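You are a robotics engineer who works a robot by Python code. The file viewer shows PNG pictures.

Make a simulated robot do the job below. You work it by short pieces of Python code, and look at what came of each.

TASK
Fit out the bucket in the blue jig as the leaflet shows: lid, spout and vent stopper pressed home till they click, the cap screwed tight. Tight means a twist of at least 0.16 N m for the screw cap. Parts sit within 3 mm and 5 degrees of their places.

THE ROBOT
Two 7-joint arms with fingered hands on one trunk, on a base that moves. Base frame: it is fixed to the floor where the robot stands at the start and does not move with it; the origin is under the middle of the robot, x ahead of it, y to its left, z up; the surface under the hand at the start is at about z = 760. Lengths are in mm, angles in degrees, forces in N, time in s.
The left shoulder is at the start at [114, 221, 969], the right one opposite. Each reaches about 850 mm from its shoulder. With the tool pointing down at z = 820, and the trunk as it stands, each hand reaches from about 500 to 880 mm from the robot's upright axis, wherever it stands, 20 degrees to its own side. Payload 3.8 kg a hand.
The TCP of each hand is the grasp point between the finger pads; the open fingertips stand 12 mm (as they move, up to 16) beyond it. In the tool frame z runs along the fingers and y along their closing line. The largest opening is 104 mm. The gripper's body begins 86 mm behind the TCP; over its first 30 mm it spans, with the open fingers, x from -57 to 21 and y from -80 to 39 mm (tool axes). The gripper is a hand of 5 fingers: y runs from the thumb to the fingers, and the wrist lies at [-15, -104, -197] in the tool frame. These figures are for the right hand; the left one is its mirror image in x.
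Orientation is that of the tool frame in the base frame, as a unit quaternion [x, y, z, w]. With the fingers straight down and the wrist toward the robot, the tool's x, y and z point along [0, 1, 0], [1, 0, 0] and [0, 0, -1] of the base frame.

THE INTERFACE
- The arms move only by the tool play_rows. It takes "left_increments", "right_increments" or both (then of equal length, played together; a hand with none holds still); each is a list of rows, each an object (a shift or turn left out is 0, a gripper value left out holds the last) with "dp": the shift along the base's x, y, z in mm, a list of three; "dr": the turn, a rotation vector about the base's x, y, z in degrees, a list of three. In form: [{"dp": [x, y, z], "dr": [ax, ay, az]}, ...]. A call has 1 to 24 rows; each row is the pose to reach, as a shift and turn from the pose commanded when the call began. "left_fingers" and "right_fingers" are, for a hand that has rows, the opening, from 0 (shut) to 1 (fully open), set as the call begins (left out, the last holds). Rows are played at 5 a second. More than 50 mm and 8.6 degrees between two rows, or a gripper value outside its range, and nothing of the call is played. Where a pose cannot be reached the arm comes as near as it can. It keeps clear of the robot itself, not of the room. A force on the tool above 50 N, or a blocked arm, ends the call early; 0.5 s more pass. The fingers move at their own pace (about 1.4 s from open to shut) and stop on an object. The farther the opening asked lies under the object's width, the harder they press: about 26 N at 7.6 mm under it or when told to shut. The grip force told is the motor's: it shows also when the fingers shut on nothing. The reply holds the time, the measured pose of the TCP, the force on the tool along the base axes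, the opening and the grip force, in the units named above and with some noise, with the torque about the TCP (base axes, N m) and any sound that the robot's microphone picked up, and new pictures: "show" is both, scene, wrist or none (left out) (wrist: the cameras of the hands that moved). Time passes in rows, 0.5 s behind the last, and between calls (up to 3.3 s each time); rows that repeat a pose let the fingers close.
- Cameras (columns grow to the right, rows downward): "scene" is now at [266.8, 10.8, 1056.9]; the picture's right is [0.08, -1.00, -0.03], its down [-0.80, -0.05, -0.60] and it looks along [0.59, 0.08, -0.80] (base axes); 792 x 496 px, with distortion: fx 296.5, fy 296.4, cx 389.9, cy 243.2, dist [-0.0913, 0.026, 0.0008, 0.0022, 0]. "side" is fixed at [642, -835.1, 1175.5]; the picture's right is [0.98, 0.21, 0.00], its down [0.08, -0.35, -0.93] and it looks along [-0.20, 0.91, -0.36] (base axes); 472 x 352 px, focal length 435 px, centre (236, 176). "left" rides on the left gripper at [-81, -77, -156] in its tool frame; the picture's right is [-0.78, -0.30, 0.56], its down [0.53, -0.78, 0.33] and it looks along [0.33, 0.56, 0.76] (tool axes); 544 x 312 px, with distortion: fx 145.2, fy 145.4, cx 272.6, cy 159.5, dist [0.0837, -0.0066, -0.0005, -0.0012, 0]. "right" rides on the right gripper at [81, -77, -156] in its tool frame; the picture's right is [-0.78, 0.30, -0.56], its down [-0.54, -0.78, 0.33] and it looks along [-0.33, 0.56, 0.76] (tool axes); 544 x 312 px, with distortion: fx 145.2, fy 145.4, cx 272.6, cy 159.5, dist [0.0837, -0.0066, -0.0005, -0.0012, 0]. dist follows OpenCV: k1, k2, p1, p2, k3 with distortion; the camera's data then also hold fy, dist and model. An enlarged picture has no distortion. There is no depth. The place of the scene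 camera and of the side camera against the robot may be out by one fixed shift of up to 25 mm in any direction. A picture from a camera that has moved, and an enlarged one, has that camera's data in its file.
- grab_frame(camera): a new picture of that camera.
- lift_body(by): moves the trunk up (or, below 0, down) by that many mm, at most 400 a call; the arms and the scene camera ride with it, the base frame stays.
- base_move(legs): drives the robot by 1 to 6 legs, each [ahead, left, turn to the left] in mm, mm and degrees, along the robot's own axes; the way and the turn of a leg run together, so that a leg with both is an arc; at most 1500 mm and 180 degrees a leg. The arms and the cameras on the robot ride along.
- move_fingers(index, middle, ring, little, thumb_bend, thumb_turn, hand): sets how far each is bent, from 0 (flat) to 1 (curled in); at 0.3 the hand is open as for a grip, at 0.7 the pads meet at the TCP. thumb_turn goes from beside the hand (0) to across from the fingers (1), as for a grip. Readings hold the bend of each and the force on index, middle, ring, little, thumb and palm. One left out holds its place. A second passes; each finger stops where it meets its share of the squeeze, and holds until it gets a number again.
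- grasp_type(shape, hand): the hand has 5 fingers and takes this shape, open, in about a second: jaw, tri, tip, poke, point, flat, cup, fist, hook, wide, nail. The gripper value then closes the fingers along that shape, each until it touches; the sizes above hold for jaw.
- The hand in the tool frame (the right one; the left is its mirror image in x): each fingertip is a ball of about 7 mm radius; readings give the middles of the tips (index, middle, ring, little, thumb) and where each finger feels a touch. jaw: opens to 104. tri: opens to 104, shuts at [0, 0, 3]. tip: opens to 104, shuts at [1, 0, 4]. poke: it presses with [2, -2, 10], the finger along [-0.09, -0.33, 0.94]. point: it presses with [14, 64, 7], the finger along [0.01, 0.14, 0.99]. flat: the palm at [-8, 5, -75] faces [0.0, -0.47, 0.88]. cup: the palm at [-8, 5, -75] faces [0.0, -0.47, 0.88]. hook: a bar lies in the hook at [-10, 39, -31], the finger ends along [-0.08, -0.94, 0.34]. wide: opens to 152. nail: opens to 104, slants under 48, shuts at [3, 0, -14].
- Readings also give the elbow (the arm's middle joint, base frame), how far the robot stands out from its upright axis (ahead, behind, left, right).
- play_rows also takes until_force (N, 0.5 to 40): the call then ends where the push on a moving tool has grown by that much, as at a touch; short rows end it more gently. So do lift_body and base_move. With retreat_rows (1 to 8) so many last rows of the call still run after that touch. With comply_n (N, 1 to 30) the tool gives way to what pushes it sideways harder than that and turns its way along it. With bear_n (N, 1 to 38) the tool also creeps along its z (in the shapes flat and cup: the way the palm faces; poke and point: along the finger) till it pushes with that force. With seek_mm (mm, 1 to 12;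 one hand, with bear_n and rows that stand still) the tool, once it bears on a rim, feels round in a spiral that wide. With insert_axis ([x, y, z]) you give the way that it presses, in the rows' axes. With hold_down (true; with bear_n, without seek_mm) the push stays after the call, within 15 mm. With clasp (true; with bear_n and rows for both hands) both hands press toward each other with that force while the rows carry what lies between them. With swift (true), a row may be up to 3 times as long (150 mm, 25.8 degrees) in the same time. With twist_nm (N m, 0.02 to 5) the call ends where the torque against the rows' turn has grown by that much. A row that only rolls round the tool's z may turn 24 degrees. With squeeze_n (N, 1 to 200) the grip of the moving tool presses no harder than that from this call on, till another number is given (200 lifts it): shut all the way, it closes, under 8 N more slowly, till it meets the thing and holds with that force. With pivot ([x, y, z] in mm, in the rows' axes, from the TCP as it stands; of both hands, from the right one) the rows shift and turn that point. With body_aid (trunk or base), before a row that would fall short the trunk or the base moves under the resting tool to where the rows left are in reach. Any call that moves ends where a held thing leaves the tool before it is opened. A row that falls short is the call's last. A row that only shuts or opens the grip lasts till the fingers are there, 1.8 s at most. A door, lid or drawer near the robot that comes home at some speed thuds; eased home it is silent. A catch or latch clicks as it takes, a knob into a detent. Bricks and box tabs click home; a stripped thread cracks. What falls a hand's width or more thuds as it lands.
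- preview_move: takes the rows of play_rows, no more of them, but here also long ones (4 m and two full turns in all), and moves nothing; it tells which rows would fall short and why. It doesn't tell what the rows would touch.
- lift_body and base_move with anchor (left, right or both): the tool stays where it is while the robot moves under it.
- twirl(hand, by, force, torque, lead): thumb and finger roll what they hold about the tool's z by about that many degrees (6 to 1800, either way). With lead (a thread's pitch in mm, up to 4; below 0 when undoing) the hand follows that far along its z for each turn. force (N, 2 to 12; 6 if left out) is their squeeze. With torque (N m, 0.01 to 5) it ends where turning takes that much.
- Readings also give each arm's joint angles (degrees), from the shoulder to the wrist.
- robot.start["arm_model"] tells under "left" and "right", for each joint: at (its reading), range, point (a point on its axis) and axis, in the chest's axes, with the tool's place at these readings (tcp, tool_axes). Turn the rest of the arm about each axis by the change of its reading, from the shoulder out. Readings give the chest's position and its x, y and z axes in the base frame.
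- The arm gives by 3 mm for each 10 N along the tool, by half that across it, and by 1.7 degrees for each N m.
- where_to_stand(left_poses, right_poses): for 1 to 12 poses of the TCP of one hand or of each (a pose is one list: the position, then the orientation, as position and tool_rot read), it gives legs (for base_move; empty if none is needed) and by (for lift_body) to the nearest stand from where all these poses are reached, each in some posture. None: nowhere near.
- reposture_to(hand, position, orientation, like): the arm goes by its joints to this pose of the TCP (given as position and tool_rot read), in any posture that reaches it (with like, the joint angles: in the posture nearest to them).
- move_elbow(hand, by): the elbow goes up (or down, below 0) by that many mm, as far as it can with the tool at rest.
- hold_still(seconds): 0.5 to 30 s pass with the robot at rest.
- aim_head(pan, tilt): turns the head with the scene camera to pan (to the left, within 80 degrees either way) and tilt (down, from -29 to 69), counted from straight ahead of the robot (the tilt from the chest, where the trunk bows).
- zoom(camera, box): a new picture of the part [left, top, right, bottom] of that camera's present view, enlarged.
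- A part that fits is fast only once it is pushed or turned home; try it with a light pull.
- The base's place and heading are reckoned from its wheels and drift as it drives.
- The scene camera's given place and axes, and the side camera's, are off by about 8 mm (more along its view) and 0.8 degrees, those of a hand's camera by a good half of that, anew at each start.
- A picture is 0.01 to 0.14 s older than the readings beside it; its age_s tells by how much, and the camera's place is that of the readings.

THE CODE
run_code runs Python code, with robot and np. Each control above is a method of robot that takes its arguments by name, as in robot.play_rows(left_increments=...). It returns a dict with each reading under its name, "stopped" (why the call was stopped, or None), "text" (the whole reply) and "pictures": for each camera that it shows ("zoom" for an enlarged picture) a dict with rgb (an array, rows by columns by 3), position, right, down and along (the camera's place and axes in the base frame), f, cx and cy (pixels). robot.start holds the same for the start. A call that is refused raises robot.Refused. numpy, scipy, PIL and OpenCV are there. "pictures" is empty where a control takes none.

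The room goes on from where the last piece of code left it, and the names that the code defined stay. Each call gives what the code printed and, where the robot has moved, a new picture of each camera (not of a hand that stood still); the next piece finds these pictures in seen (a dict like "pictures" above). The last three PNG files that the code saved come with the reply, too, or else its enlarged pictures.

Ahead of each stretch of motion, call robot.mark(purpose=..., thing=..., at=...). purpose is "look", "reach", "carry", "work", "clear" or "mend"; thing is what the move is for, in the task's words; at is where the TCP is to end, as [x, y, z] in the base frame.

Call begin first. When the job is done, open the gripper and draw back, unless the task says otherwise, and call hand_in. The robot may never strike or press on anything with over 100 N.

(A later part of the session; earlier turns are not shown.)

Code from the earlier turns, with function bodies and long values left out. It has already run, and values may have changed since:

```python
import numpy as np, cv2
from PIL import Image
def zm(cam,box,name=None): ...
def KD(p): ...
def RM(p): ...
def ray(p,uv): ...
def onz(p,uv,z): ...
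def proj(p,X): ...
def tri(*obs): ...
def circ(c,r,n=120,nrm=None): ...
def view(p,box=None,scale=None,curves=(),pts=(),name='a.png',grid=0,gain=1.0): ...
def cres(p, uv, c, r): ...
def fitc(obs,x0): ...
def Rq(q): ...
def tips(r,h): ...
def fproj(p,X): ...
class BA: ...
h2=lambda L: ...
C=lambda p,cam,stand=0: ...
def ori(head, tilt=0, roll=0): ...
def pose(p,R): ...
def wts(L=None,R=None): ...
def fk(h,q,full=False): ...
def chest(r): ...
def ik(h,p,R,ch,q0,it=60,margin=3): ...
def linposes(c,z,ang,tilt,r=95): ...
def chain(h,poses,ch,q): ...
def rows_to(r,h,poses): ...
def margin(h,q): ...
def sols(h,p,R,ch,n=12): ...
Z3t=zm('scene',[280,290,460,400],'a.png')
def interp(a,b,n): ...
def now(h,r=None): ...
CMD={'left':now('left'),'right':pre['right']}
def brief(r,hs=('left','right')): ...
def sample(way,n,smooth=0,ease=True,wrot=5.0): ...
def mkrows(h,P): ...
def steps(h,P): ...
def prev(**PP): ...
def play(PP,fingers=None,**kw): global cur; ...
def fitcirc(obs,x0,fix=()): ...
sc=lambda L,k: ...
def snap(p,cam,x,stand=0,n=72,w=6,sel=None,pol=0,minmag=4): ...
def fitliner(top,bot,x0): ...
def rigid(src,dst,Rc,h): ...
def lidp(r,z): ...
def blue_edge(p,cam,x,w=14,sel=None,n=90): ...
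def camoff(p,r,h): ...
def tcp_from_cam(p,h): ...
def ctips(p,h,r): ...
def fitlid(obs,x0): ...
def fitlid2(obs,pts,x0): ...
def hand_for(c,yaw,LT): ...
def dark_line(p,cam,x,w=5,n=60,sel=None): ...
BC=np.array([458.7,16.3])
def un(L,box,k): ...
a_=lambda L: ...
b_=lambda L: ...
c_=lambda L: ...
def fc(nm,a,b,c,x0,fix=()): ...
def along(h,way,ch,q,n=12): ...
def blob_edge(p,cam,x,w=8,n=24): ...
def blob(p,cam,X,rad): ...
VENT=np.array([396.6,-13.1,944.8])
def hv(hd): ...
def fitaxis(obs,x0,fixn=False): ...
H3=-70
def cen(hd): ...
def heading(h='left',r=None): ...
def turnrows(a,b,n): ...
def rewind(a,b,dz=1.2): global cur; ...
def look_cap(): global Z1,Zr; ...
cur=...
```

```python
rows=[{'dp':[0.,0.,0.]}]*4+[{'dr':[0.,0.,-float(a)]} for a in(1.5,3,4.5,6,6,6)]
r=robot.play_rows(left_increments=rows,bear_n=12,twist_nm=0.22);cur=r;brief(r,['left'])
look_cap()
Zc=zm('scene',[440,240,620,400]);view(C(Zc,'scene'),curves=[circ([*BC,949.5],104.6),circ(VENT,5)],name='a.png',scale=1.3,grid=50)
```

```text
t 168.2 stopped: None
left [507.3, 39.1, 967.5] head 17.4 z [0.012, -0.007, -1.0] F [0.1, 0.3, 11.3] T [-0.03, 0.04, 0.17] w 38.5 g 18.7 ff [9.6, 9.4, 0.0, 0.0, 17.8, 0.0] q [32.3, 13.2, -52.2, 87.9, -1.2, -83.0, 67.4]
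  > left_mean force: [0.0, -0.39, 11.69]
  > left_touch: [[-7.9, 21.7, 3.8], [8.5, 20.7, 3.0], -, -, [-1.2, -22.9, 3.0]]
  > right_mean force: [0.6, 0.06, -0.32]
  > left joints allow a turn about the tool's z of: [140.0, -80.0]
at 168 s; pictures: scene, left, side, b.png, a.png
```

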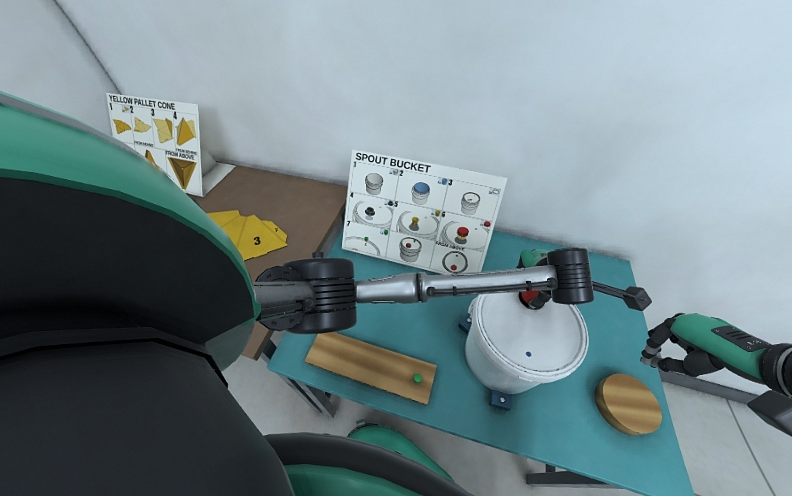

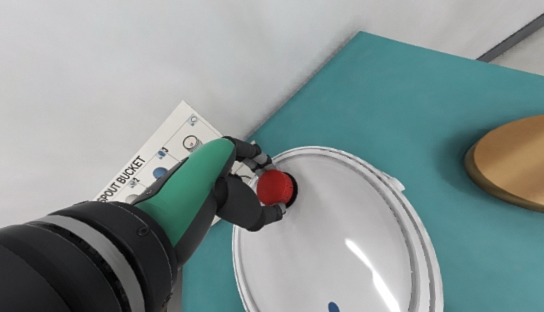

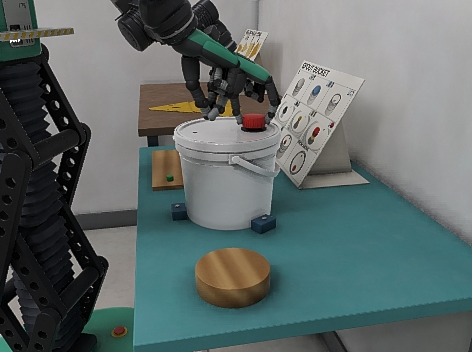

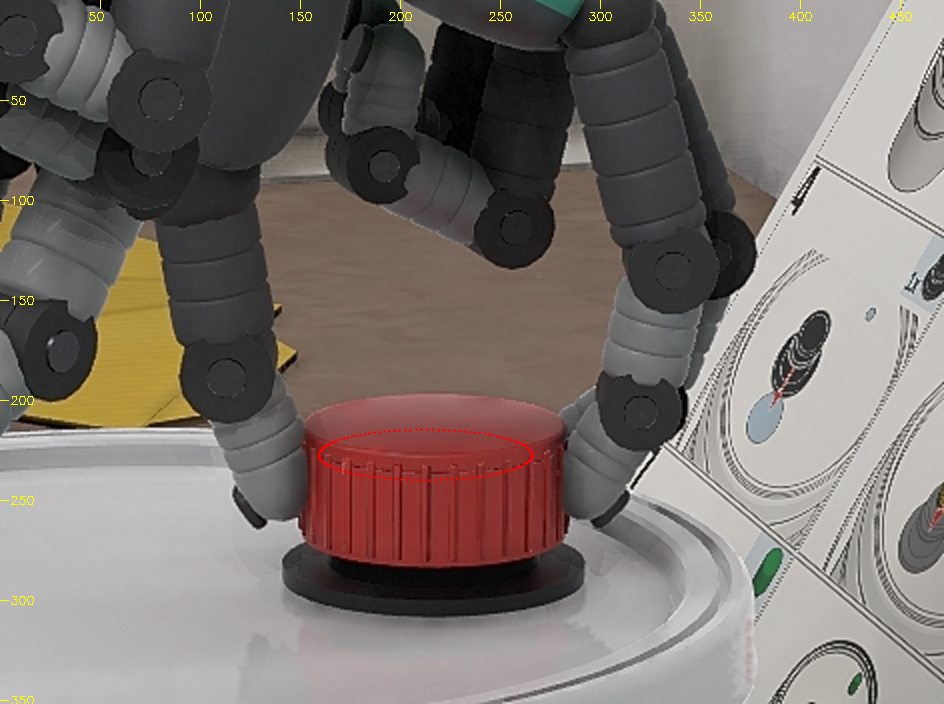

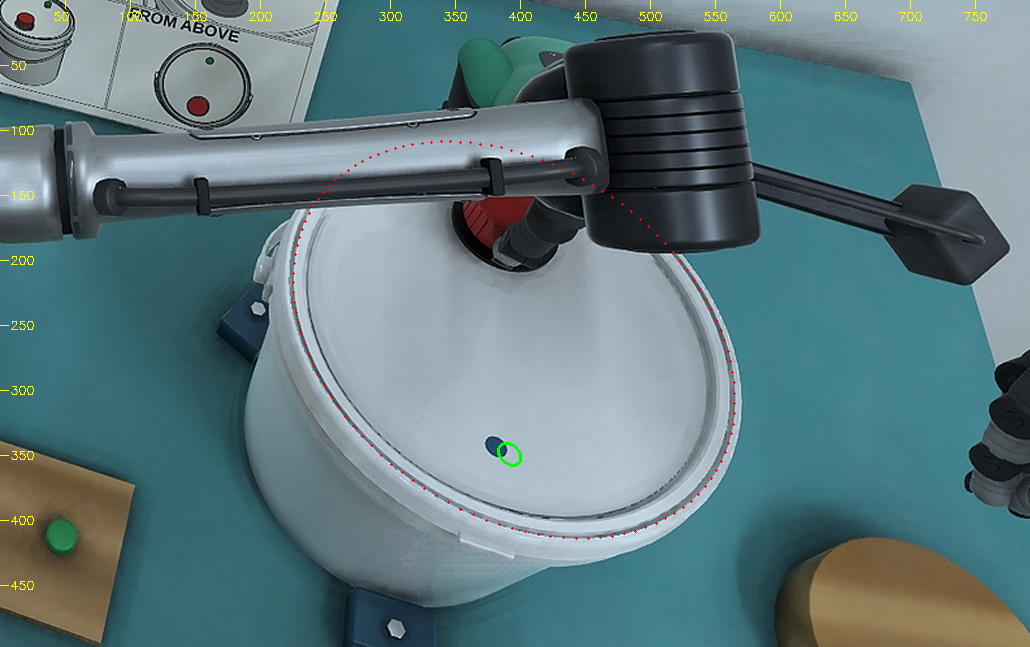

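```python
rows=[{'dr':[0.,0.,-float(a)]} for a in(2,4,6,8,10,12,12,12)]
r=robot.play_rows(left_increments=rows,bear_n=12,twist_nm=0.16);cur=r;brief(r,['left'])
look_cap()
```

```text
t 170.8 stopped: None
left [507.6, 39.0, 967.2] head 5.1 z [0.012, -0.005, -1.0] F [-0.5, 0.4, 11.8] T [0.0, 0.06, 0.13] w 38.8 g 19.2 ff [9.1, 9.8, 0.1, 0.0, 17.9, 0.0] q [32.2, 17.4, -52.5, 90.5, 4.7, -75.8, 57.3]
  > left_mean force: [-0.25, 0.32, 11.53]
  > left_touch: [[-7.4, 22.2, 2.9], [7.7, 20.8, 2.7], -, -, [-0.4, -23.3, 3.3]]
  > right_mean force: [0.05, -0.15, -0.23]
  > left joints allow a turn about the tool's z of: [130.0, -90.0]
at 171 s; pictures: scene, left, side, b.png
```

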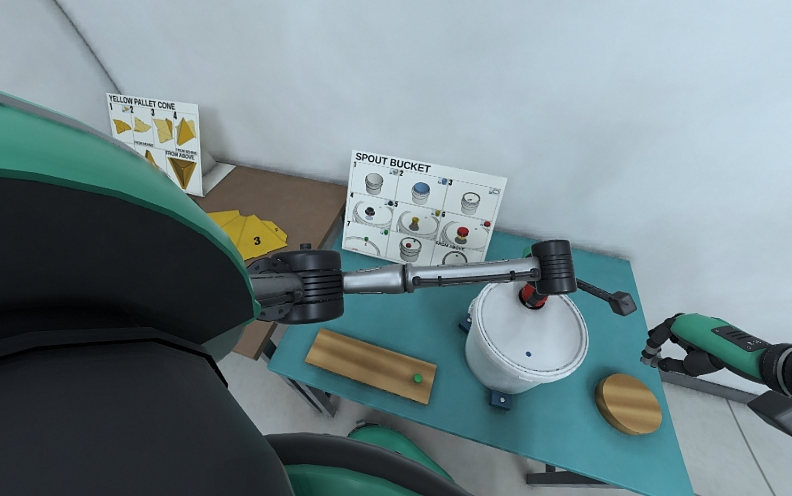

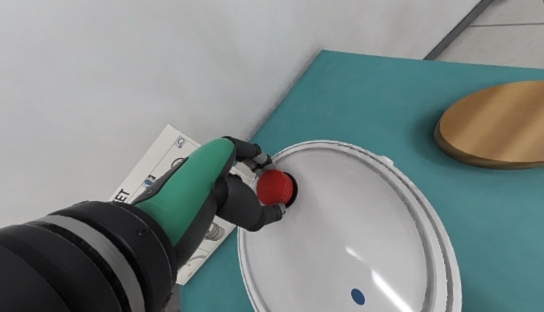

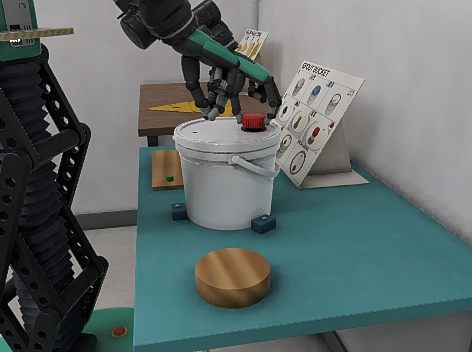

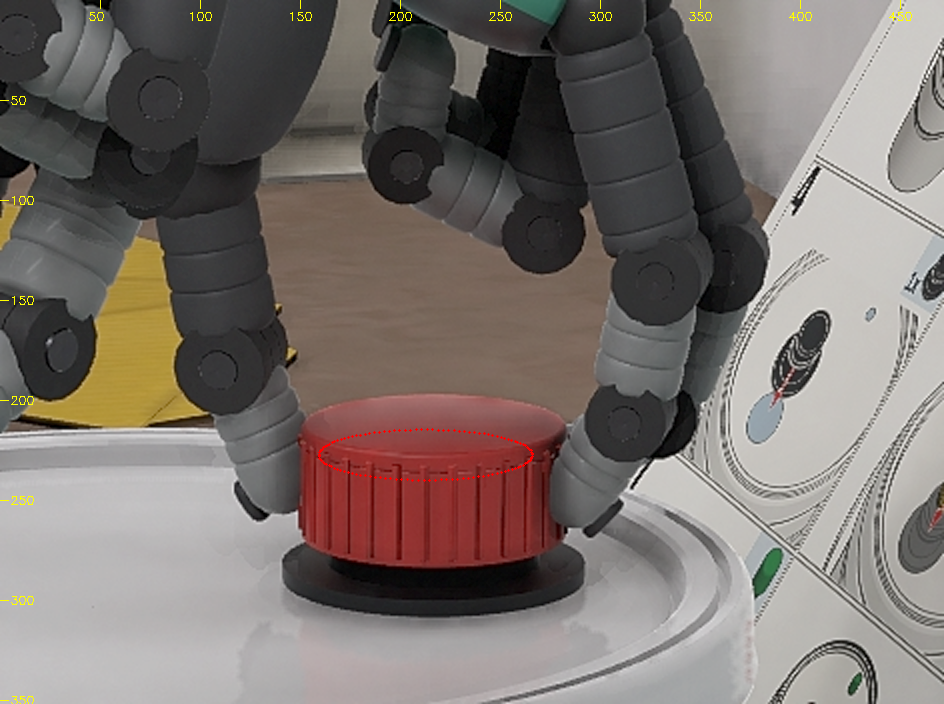

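```python
def avgzoom(cam,box,n=6):
    zs=[zm(cam,box) for i in range(n)];z=dict(zs[0]);z['rgb']=np.mean([a['rgb'].astype(float) for a in zs],0).round().astype(np.uint8);return z
A1=avgzoom('side',[236,108,274,137]);view(A1,[130,90,345,260],name='a.png',scale=5,gain=2.2)
A2=avgzoom('right',[222,78,256,110]);view(A2,[170,70,380,260],name='b.png',scale=4,gain=2.2)
A3=avgzoom('left',[262,165,312,212]);view(A3,[150,40,400,290],name='c.png',scale=3,gain=2.2)
```

```text
at 171 s; pictures: a.png, b.png, c.png
```

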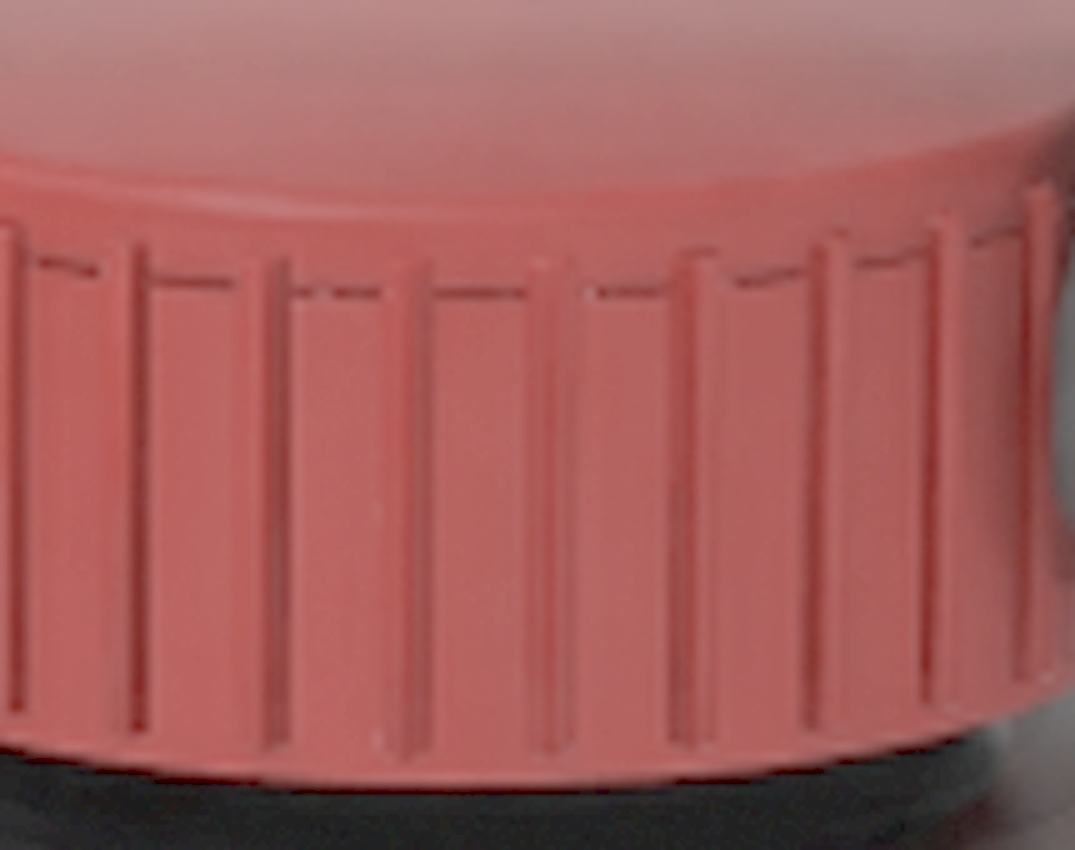

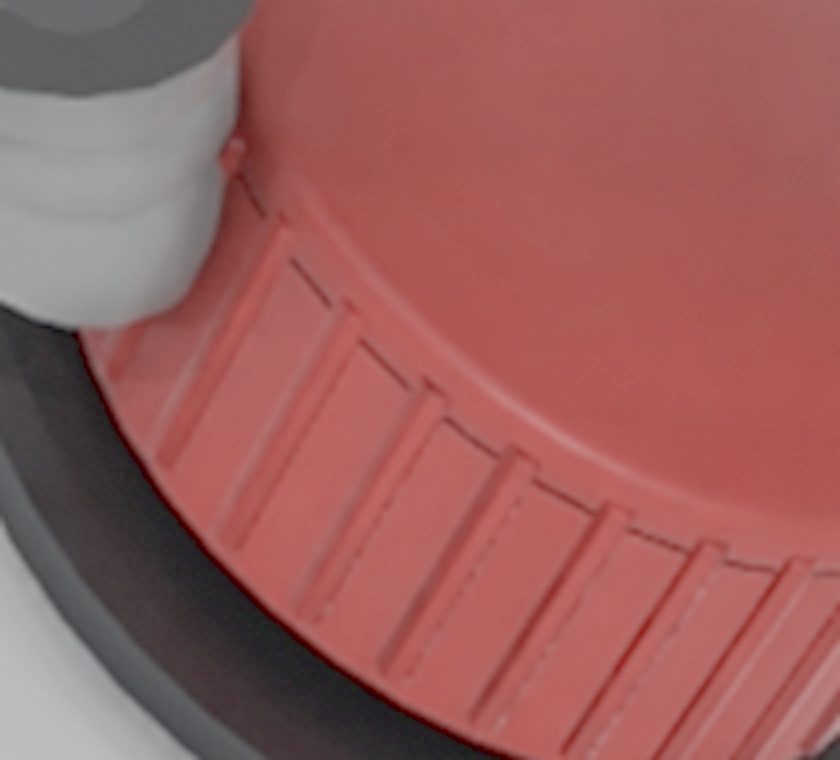

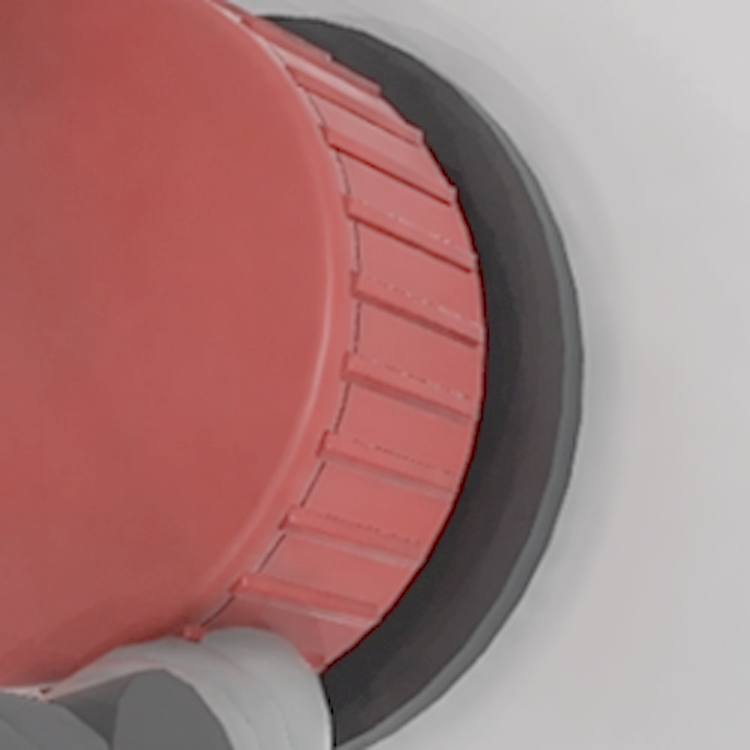

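```python
def refs():
    return avgzoom('side',[234,106,276,140]),avgzoom('right',[218,74,260,114])
RA=refs()
rows=[{'dr':[0.,0.,-float(a)]} for a in(3,6,9,12,15,18,20.5,20.5,20.5)]
r=robot.play_rows(left_increments=rows,bear_n=12,twist_nm=0.17);cur=r;brief(r,['left'])
RB=refs()
Image.fromarray(np.vstack([(255*(x[0]['rgb']/255.)**.55).astype(np.uint8) for x in(RA,RB)])).save('a.png')
Image.fromarray(np.vstack([(255*(x[1]['rgb']/255.)**.55).astype(np.uint8) for x in(RA,RB)])).save('b.png')
```

```text
t 173.9 stopped: None
left [507.8, 38.1, 965.4] head -15.0 z [0.009, -0.011, -1.0] F [-0.2, 0.5, 13.1] T [0.0, 0.01, 0.2] w 38.2 g 17.4 ff [9.3, 9.8, 0.0, 0.0, 16.6, 0.0] q [33.8, 23.5, -53.3, 91.7, 18.5, -63.9, 37.9]
  > left_mean force: [0.13, 0.37, 11.85]
  > left_touch: [[-8.6, 21.6, 2.5], [7.0, 21.9, 3.1], -, -, [1.0, -22.4, 2.9]]
  > right_mean force: [0.15, 0.39, -0.19]
  > left joints allow a turn about the tool's z of: [110.0, -110.0]
at 174 s; pictures: scene, left, side, a.png, b.png
```

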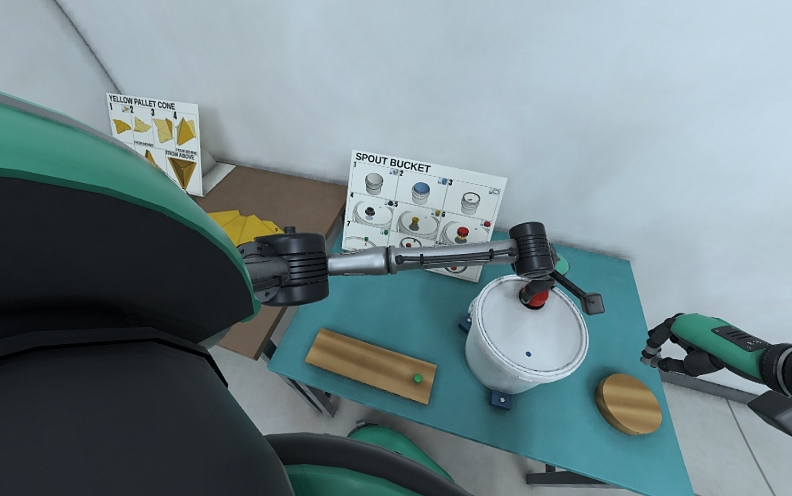

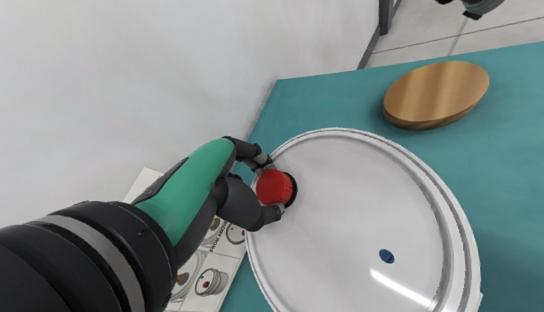

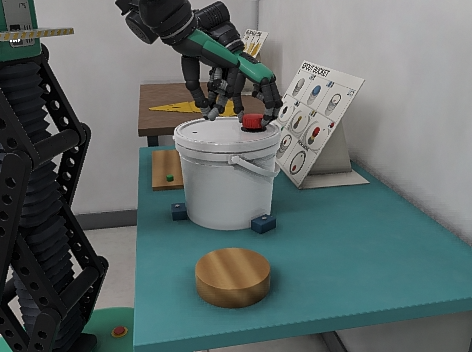

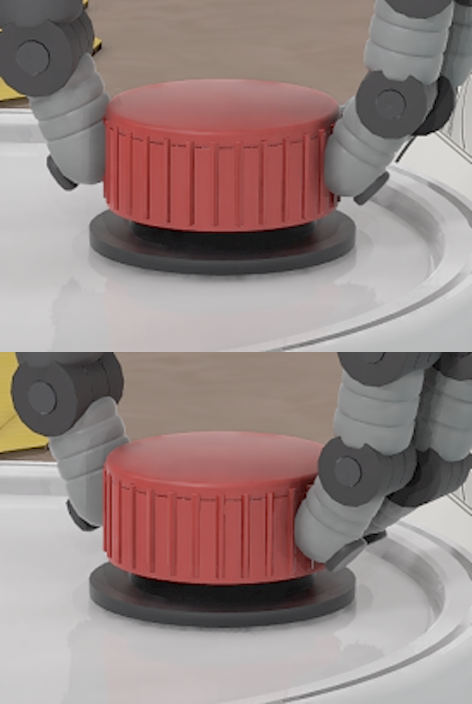

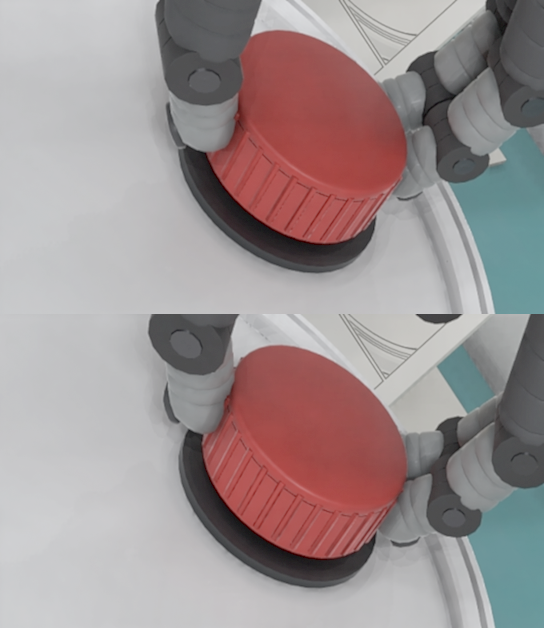

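```python
def edge_y(img,x0,x1,y0,y1,ch):
    v=ch(img[y0:y1,x0:x1].astype(float)).mean(1);g=np.abs(np.diff(v));k=g.argmax();s=slice(max(k-2,0),k+3)
    return y0+.5+(np.arange(len(g))[s]*g[s]).sum()/g[s].sum()
red=lambda a:a[...,0]-a[...,1];lum=lambda a:a.mean(2)
for R_ in(RA,RB):
    im=R_[0]['rgb'];t=edge_y(im,205,240,70,90,red);b=edge_y(im,205,240,222,240,red);f=edge_y(im,205,240,266,282,lum);print(round(f-t,2),round(f-b,2),round(f,2))
def outline(p,cam,x,angs,w=5):
    q=C(p,cam);a=np.radians(angs);im=cv2.GaussianBlur(p['rgb'].astype(np.float32).mean(2),(0,0),.6);out=[]
    rr=np.arange(-1.6,1.6,.05)
    for t in a:
        P=np.c_[x[0]+(x[3]+rr)*np.cos(t),x[1]+(x[3]+rr)*np.sin(t),np.full(len(rr),x[2])];U=fproj(q,P).astype(np.float32)
        v=cv2.remap(im,U[None,:,0].copy(),U[None,:,1].copy(),cv2.INTER_CUBIC)[0];lo,hi=v[:12].mean(),v[-12:].mean();out.append(rr[-1]-.05*np.clip((v-lo)/(hi-lo),0,1).sum())
    return np.array(out)
angs=np.arange(195,300,.5)
import matplotlib
```

```text
197.08 44.7 275.49
196.94 44.17 275.58
Traceback (most recent call last):
  File "code97", line 16, in <module>
    import matplotlib
ModuleNotFoundError: No module named 'matplotlib'
at 174 s; pictures: none, as the robot has not moved
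```

```python
res=[]
for R_ in(RA,RB):
    p=R_[1];uv=[(186,185),(220,235),(270,264),(320,272),(355,258)]
    x,e=fitcirc([(p,'right',0,uv)],[509,35,945,27.1],fix=(2,3))
    angs=np.arange(185,295,.5);o=outline(p,'right',x,angs);o=o-np.polyval(np.polyfit(angs-240,o,5),angs-240);res.append(o)
    sp=[(N,abs((o*np.exp(-1j*N*np.radians(angs))).mean())) for N in range(16,100)]
    sp.sort(key=lambda a:-a[1]);print(x,[(N,round(a,4)) for N,a in sp[:4]])
    for N in(24,32,40,48,64): z=(o*np.exp(-1j*N*np.radians(angs))).mean();print('   ',N,round(abs(z),4),'phase deg',round(-np.degrees(np.angle(z))/N,2),'period',360/N)
img=np.full((400,900,3),255,np.uint8)
for k,o in enumerate(res): cv2.polylines(img,[np.c_[np.arange(len(o))*4,100+200*k-o*800].astype(np.int32)],False,(255,0,0))
Image.fromarray(img).save('a.png')
```

```text
[508.7  35.5 945.   27.1] [(17, np.float64(0.0135)), (16, np.float64(0.0123)), (41, np.float64(0.0123)), (40, np.float64(0.0119))]
    24 0.005 phase deg -7.3 period 15.0
    32 0.0044 phase deg 0.45 period 11.25
    40 0.0119 phase deg 1.3 period 9.0
    48 0.0072 phase deg 3.67 period 7.5
    64 0.0032 phase deg 1.81 period 5.625
[508.6  35.7 945.   27.1] [(18, np.float64(0.0129)), (19, np.float64(0.0117)), (17, np.float64(0.0108)), (41, np.float64(0.0105))]
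    24 0.003 phase deg 6.88 period 15.0
    32 0.0046 phase deg 2.91 period 11.25
    40 0.0102 phase deg 3.0 period 9.0
    48 0.0027 phase deg 2.97 period 7.5
    64 0.0055 phase deg 0.85 period 5.625
at 174 s; pictures: a.png
```

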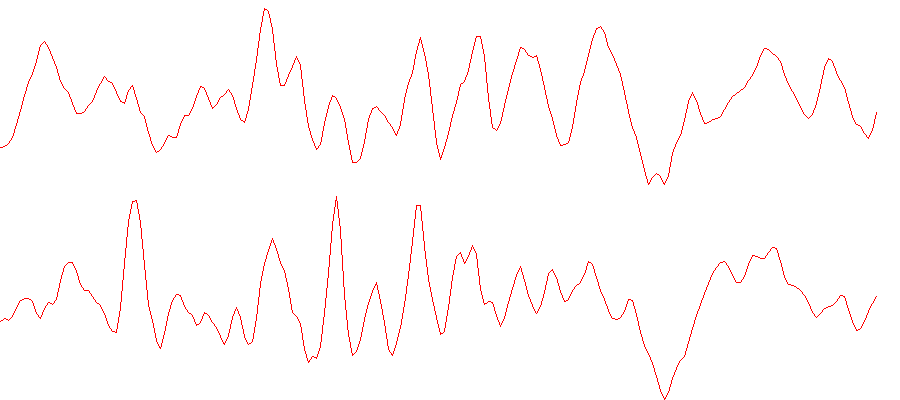

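```python
rows=[{'dr':[0.,0.,-float(a)]} for a in(3,6,9,12,15,18,21,21)]
r=robot.play_rows(left_increments=rows,bear_n=12,twist_nm=0.15);cur=r;brief(r,['left'])
RC=refs()
im=RC[0]['rgb'];t=edge_y(im,205,240,70,90,red);b=edge_y(im,205,240,222,240,red);f=edge_y(im,205,240,266,282,lum);print(round(f-t,2),round(f-b,2),round(f,2))
Image.fromarray((255*(im/255.)**.55).astype(np.uint8)).save('a.png')
```

```text
t 176.9 stopped: None
left [508.2, 38.2, 965.3] head -36.0 z [0.005, -0.011, -1.0] F [1.4, -0.6, 11.5] T [0.01, -0.06, 0.24] w 38.5 g 18.7 ff [9.8, 11.5, 0.0, 0.0, 18.0, 0.0] q [37.9, 27.7, -55.4, 88.7, 38.4, -54.8, 12.3]
  > left_touch: [[-7.4, 23.0, 2.4], [8.8, 21.1, 4.3], -, -, [-0.3, -22.8, 3.4]]
  > left joints allow a turn about the tool's z of: [90.0, -130.0]
196.57 43.87 275.45
at 177 s; pictures: scene, left, side, a.png
```

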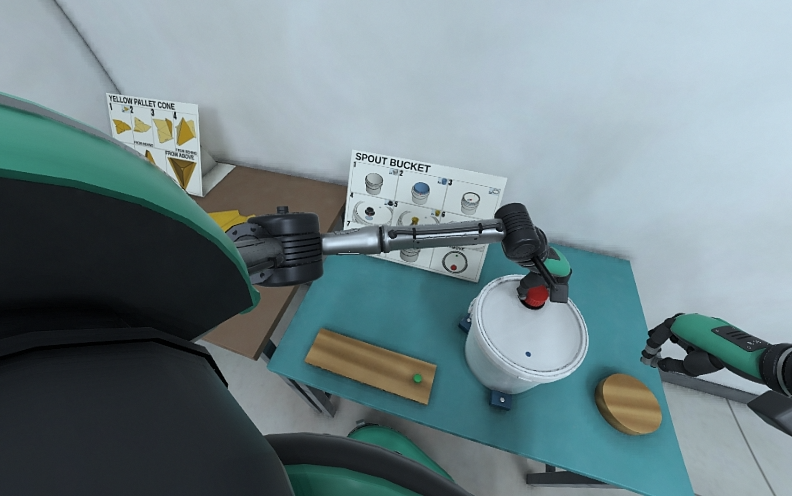

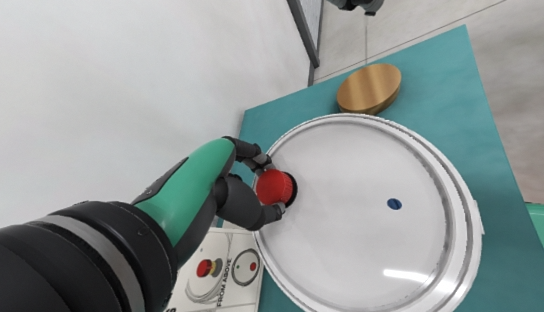

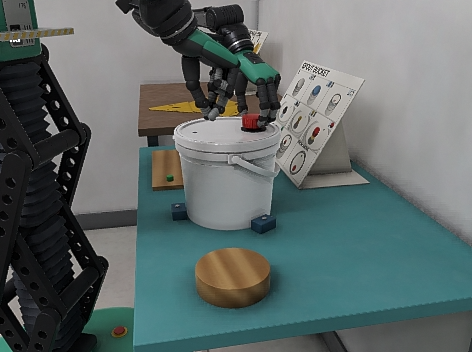

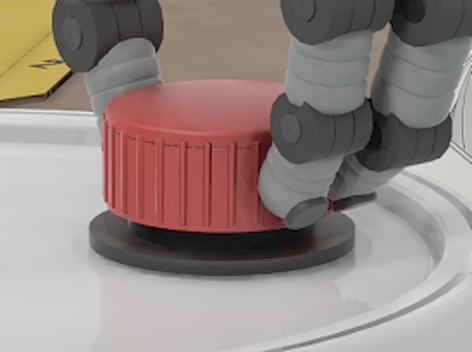

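```python
rows=[{'dr':[0.,0.,-float(a)]} for a in(2,4,6,7.5,9,9)]
r=robot.play_rows(left_increments=rows,bear_n=12,twist_nm=0.13);cur=r;brief(r,['left'])
Zs3=avgzoom('side',[150,160,190,195],3);view(Zs3,name='a.png',scale=2,grid=50,gain=1.4)
Zc3=avgzoom('scene',[395,362,440,396],3);view(Zc3,name='b.png',scale=1.3,grid=50,gain=1.2)
```

```text
t 178.8 stopped: None
left [508.3, 38.1, 965.1] head -45.1 z [0.007, -0.012, -1.0] F [1.2, 1.1, 11.2] T [0.01, -0.02, 0.19] w 38.5 g 18.3 ff [9.5, 11.2, 0.1, 0.0, 18.0, 0.1] q [40.0, 28.4, -56.3, 85.9, 48.4, -52.5, -1.2]
  > left_touch: [[-8.0, 23.2, 3.0], [7.3, 22.6, 3.8], -, -, [0.3, -21.6, 2.7]]
  > left joints allow a turn about the tool's z of: [80.0, -140.0]
at 179 s; pictures: scene, left, side, a.png, b.png
```

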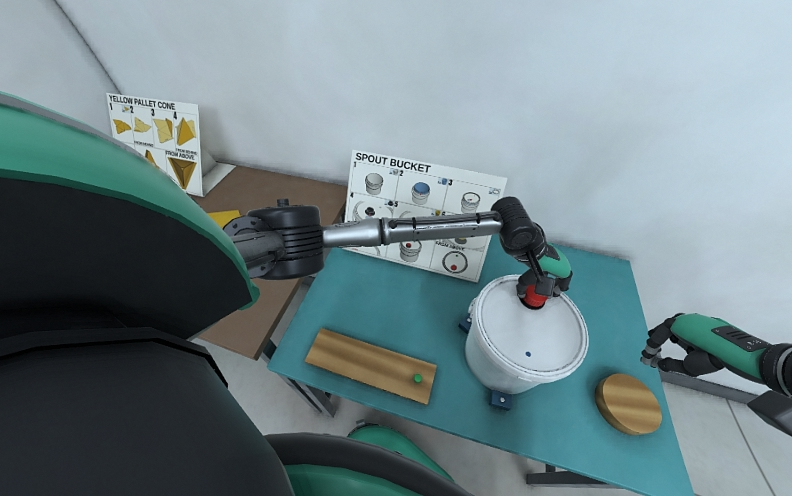

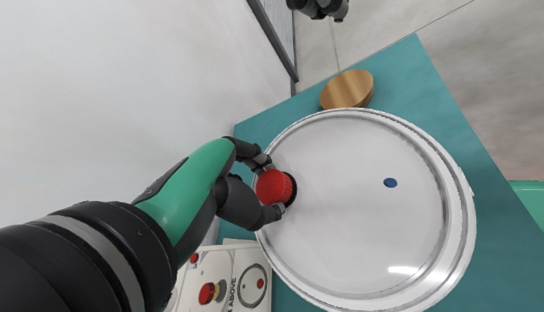

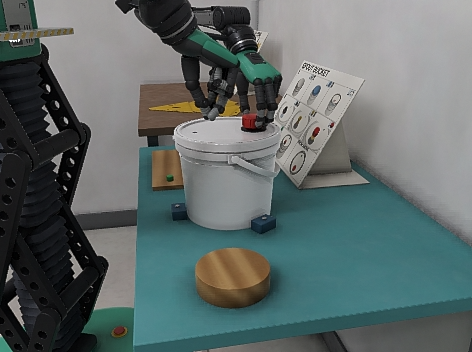

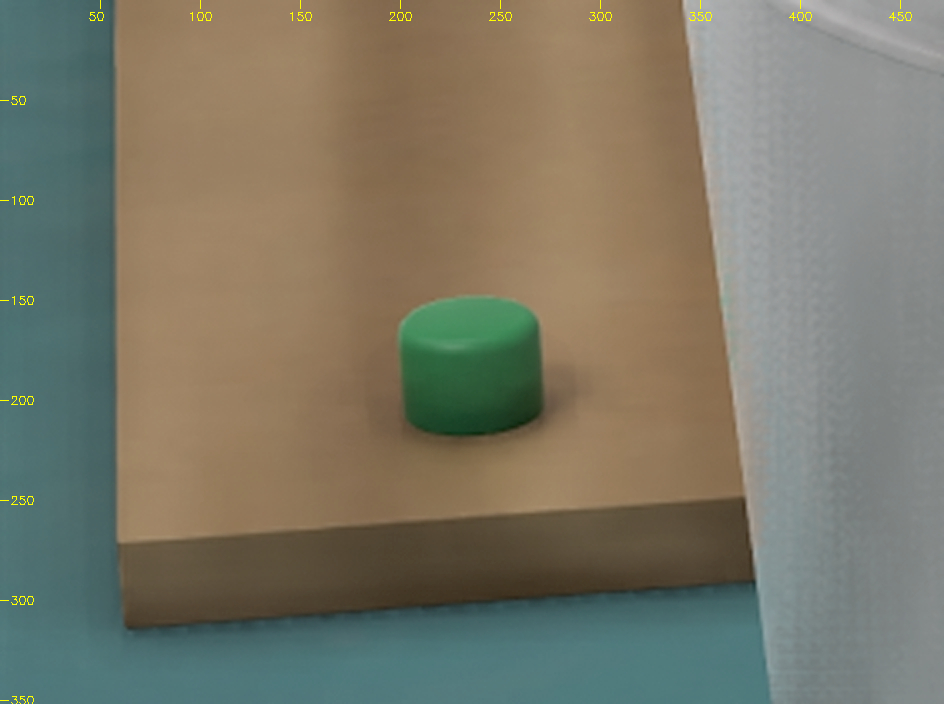

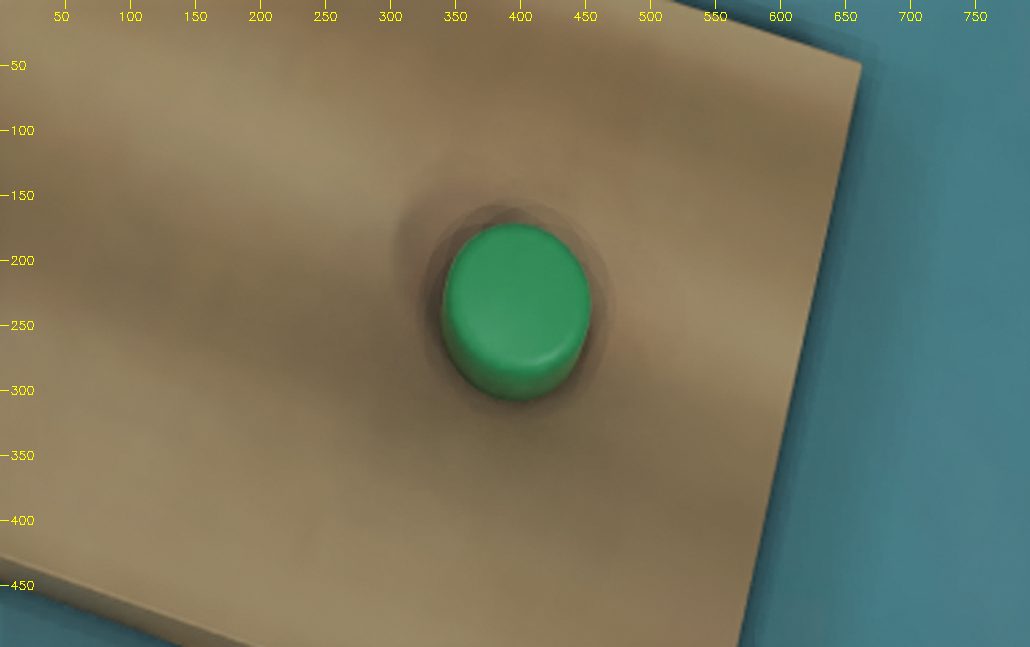

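```python
Ts=[]
for i in range(4):
    r=robot.hold_still(seconds=0.5);Ts.append(r['left_ft_torque'][2]);print(r['left_ft_torque'],r['left_force'],r['time_s'])
cur=r;print(np.mean(Ts))
RD=refs();im=RD[0]['rgb'];t=edge_y(im,205,240,70,90,red);b=edge_y(im,205,240,222,240,red);f=edge_y(im,205,240,266,282,lum);print(round(f-t,2),round(f-b,2),round(f,2))
```

```text
[0.03, 0.02, 0.15] [0.5, -0.4, 11.3] 179.3
[0.0, -0.06, 0.13] [2.5, 1.0, 12.0] 179.8
[-0.03, -0.05, 0.12] [1.6, -0.8, 12.2] 180.3
[-0.03, -0.05, 0.07] [1.6, 0.1, 10.1] 180.8
0.11750000000000001
200.97 48.21 279.89
at 181 s; pictures: scene, side, 390_zoom.png, 391_zoom.png, 392_zoom.png
```

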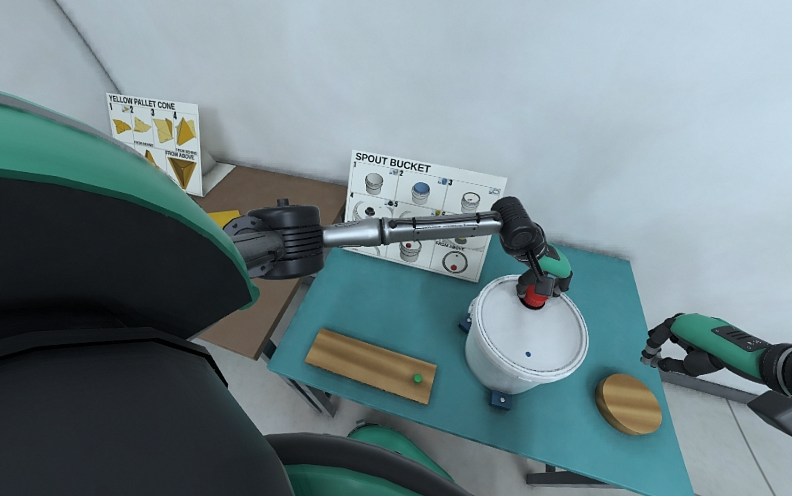

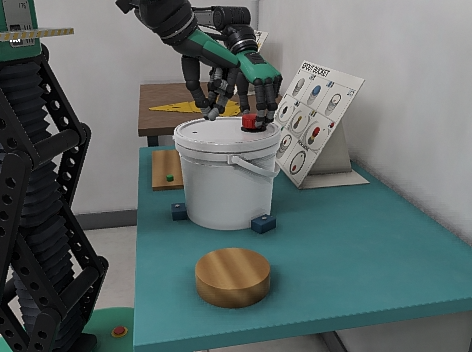

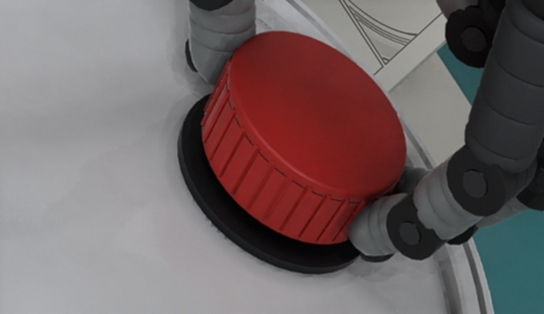

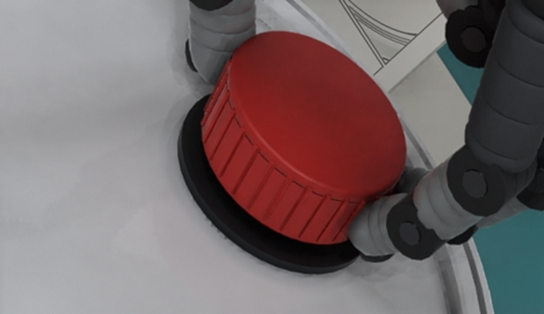

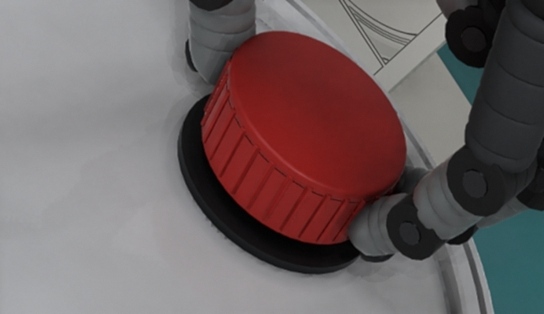

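```python
xb,e=fitcirc([(Zs3,'side',0,h2([(470,435),(404,412),(543,402),(430,431),(515,426)])),(Zc3,'scene',0,sc([(515,401),(470,385),(565,378),(443,325)],1.3))],[270,140,773,7.2]);print('base',xb,e)
xt,e=fitcirc([(Zs3,'side',0,h2([(470,296),(430,302),(515,303)])),(Zc3,'scene',0,sc([(517,223),(470,240),(570,248)],1.3))],[*xb[:2],782,6.5],fix=(0,1));print('top',xt,e)
print('tray',tri((C(Zs3,'side'),h2([(118,543)])[0]),(C(Z3t,'scene'),(686,435))))
CMD['left']=(now('left')[0]+[0,0,-7],ori(-45))
p,R=CMD['left']
robot.mark(purpose="clear", thing="cap", at=[505,40,1000])
r=play({'left':[(p+[0,0,5],R),(p+[0,0,6],R),(p+[0,0,14],R),(p+[0,0,26],R),(p+[-2,2,40],R)]},{'left':62/104})
CMD['left']=(0.5*(tcp_from_cam(robot.grab_frame(camera='left')['pictures']['left'],'left')[0]+now('left')[0]),ori(heading()))
ST=np.array([xb[0]-0.8,xb[1]-.2,0])+hv(H3)*(-1.0)
WL=[CMD['left'],(np.array([470,60,1003.]),ori(-50)),(np.array([310,135,990.]),ori(H3)),(ST+[4,0,890],ori(H3)),(ST+[0,0,805],ori(H3))]
P=sample(WL,18,smooth=28)
robot.mark(purpose="reach", thing="vent stopper", at=[float(ST[0]),float(ST[1]),784.])
if prev(left=P):
    r=play({'left':P},{'left':30/104});print(r['left_fingertips'])
    Zl=zm('left',[250,150,320,215]);tp=ctips(Zl,'left',r);print(tcp_from_cam(Zl,'left')[0],CMD['left'][0])
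    view(C(Zl,'left'),curves=[circ(xb[:3],xb[3]),circ(xt[:3],xt[3])],pts=list(tp),name='a.png',scale=2,grid=50)
    Z1=zm('side',[148,150,192,192]);view(C(Z1,'side'),curves=[circ(xb[:3],xb[3])],pts=list(tp)[:2],name='b.png',scale=2,grid=50,gain=1.3)
    zm('side',[165,95,290,190],'c.png')
```

```text
base [276.7 142.4 772.9   8.6] [-0.6 -1.4 -0.3 -0.4  0.3  0.8 -0.2  0.1  0.4]
top [276.7 142.4 784.7   9. ] [-0.5 -0.6  1.3 -0.1  0.5 -0.6]
tray (array([249.2,  93.1, 772.7]), array([0.6, 0.6]))
t 182.2 stopped: None
left [505.8, 41.9, 999.5] head -45.6 z [-0.001, -0.007, -1.0] F [-0.5, -0.4, 0.0] T [0.03, 0.02, 0.02] w 60.5 g 0.0 ff [0.0, 0.1, 0.1, 0.1, 0.0, 0.1] q [41.6, 30.3, -55.0, 90.8, 49.8, -57.3, 0.4]
  > left joints allow a turn about the tool's z of: [90.0, -140.0]
{'left': (18, (np.float64(28.3), np.float64(3.2)))} every row is in reach
t 186.2 stopped: None
left [275.0, 143.0, 805.8] head -69.7 z [-0.004, 0.001, -1.0] F [-1.1, 0.2, -0.2] T [0.02, 0.0, -0.01] w 29.4 g 0.1 ff [0.0, 0.0, 0.0, 0.1, 0.0, 0.0] q [12.1, 53.5, -63.2, 99.5, 66.1, -27.4, -41.1]
  > left joints allow a turn about the tool's z of: [200.0, -90.0]
[[-9.0, 22.0, 4.4], [9.2, 22.4, 4.7], [24.0, -6.4, -55.0], [36.5, -8.4, -62.6], [-0.3, -22.7, 2.8]]
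[276.4 142.2 804.6] [275.6 143.2 805. ]
at 186 s; pictures: scene, left, side, a.png, b.png, c.png
```

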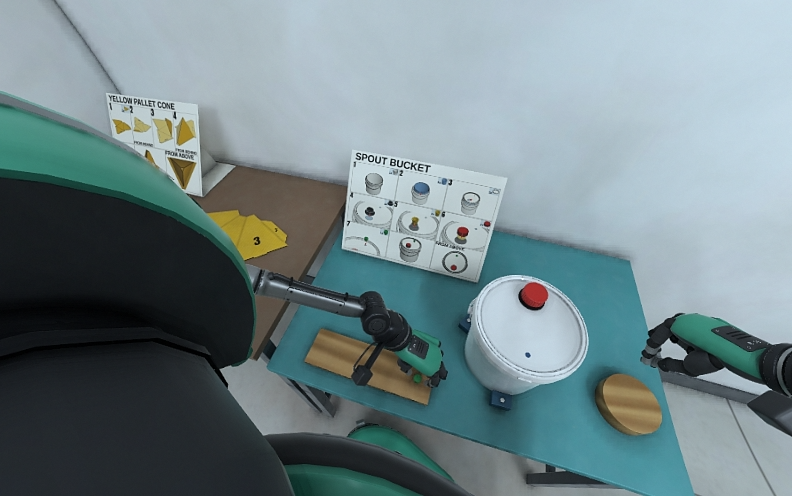

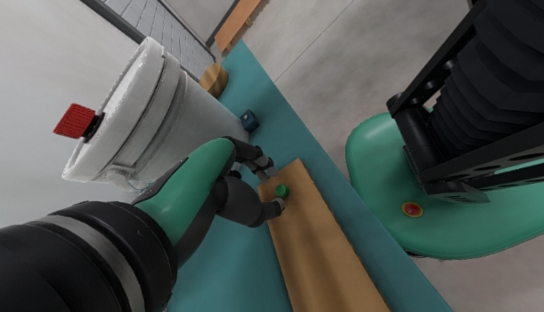

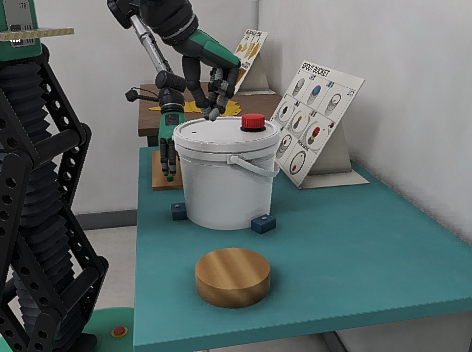

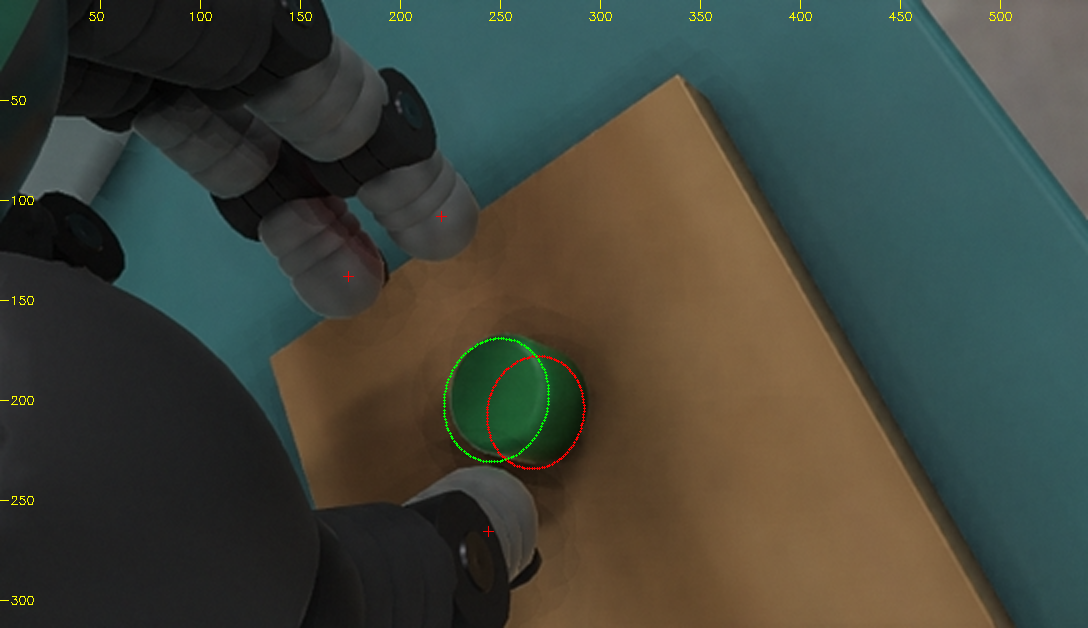

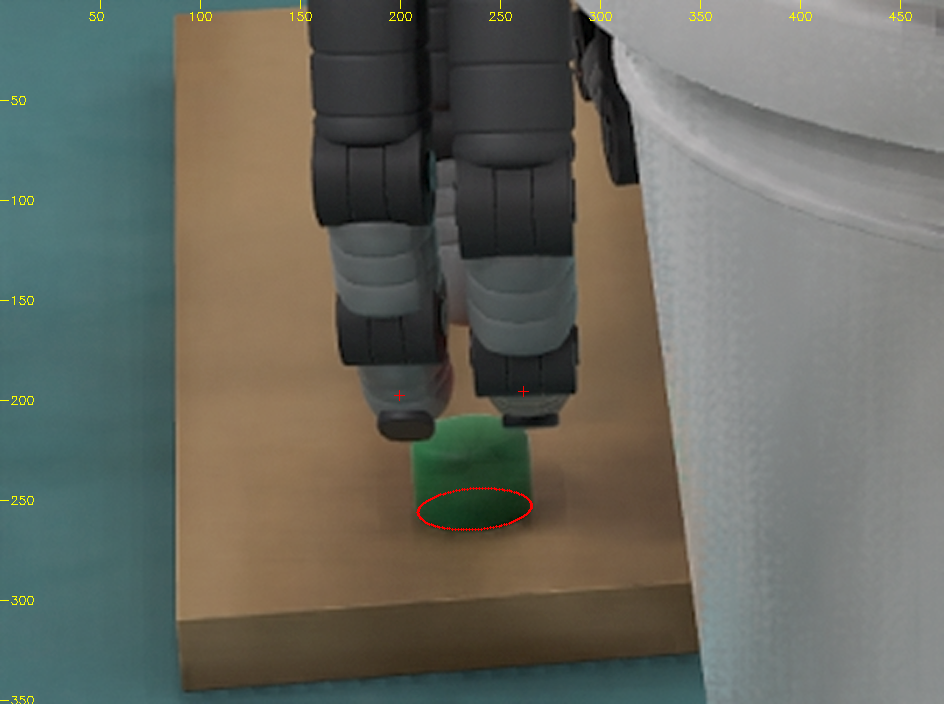

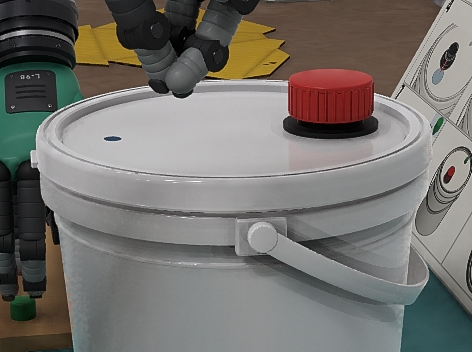

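```python
p,R=CMD['left'];o=np.array([0.2,0.9,0])
r=play({'left':[(p+o+[0,0,-z],R) for z in(4,9,13,16,18.5,20.3)]},until_force=2.5)
r=play({'left':[CMD['left']]},{'left':6/104},squeeze_n=9);print(r['left_fingertips'])
Zl=zm('left',[250,150,320,215]);tp=ctips(Zl,'left',r);view(C(Zl,'left'),pts=list(tp),name='a.png',scale=2,grid=50,gain=1.3)
Z1=zm('side',[148,150,192,192]);view(C(Z1,'side'),name='b.png',scale=2,grid=50,gain=1.3)
```

```text
t 187.9 stopped: None
left [275.6, 143.7, 784.3] head -69.7 z [-0.002, 0.002, -1.0] F [0.2, 0.2, 0.0] T [-0.01, 0.01, 0.04] w 29.4 g 0.0 ff [0.1, 0.0, 0.0, 0.0, 0.0, 0.0] q [12.3, 51.0, -64.3, 94.8, 68.8, -25.7, -45.4]
  > left joints allow a turn about the tool's z of: [200.0, -80.0]
t 189.0 stopped: None
left [275.6, 143.7, 784.3] head -69.7 z [-0.002, 0.002, -1.0] F [-0.2, 0.4, 0.3] T [0.03, 0.01, 0.0] w 13.4 g 6.5 ff [3.9, 2.0, 0.0, 0.0, 6.7, 0.0] q [12.3, 51.0, -64.3, 94.8, 68.8, -25.7, -45.4]
  > left_mean force: [-0.1, 0.06, 0.66]
  > left_touch: [[-6.8, 9.3, 3.8], [4.8, 7.8, 3.0], -, -, [-1.1, -6.9, 3.2]]
  > right_mean force: [0.03, 0.18, 0.1]
  > left joints allow a turn about the tool's z of: [200.0, -80.0]
[[-8.7, 13.0, 3.8], [8.4, 13.9, 3.4], [25.9, -7.7, -60.8], [35.4, -8.6, -65.8], [-0.7, -11.7, 1.9]]
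at 189 s; pictures: scene, left, side, a.png, b.png
```

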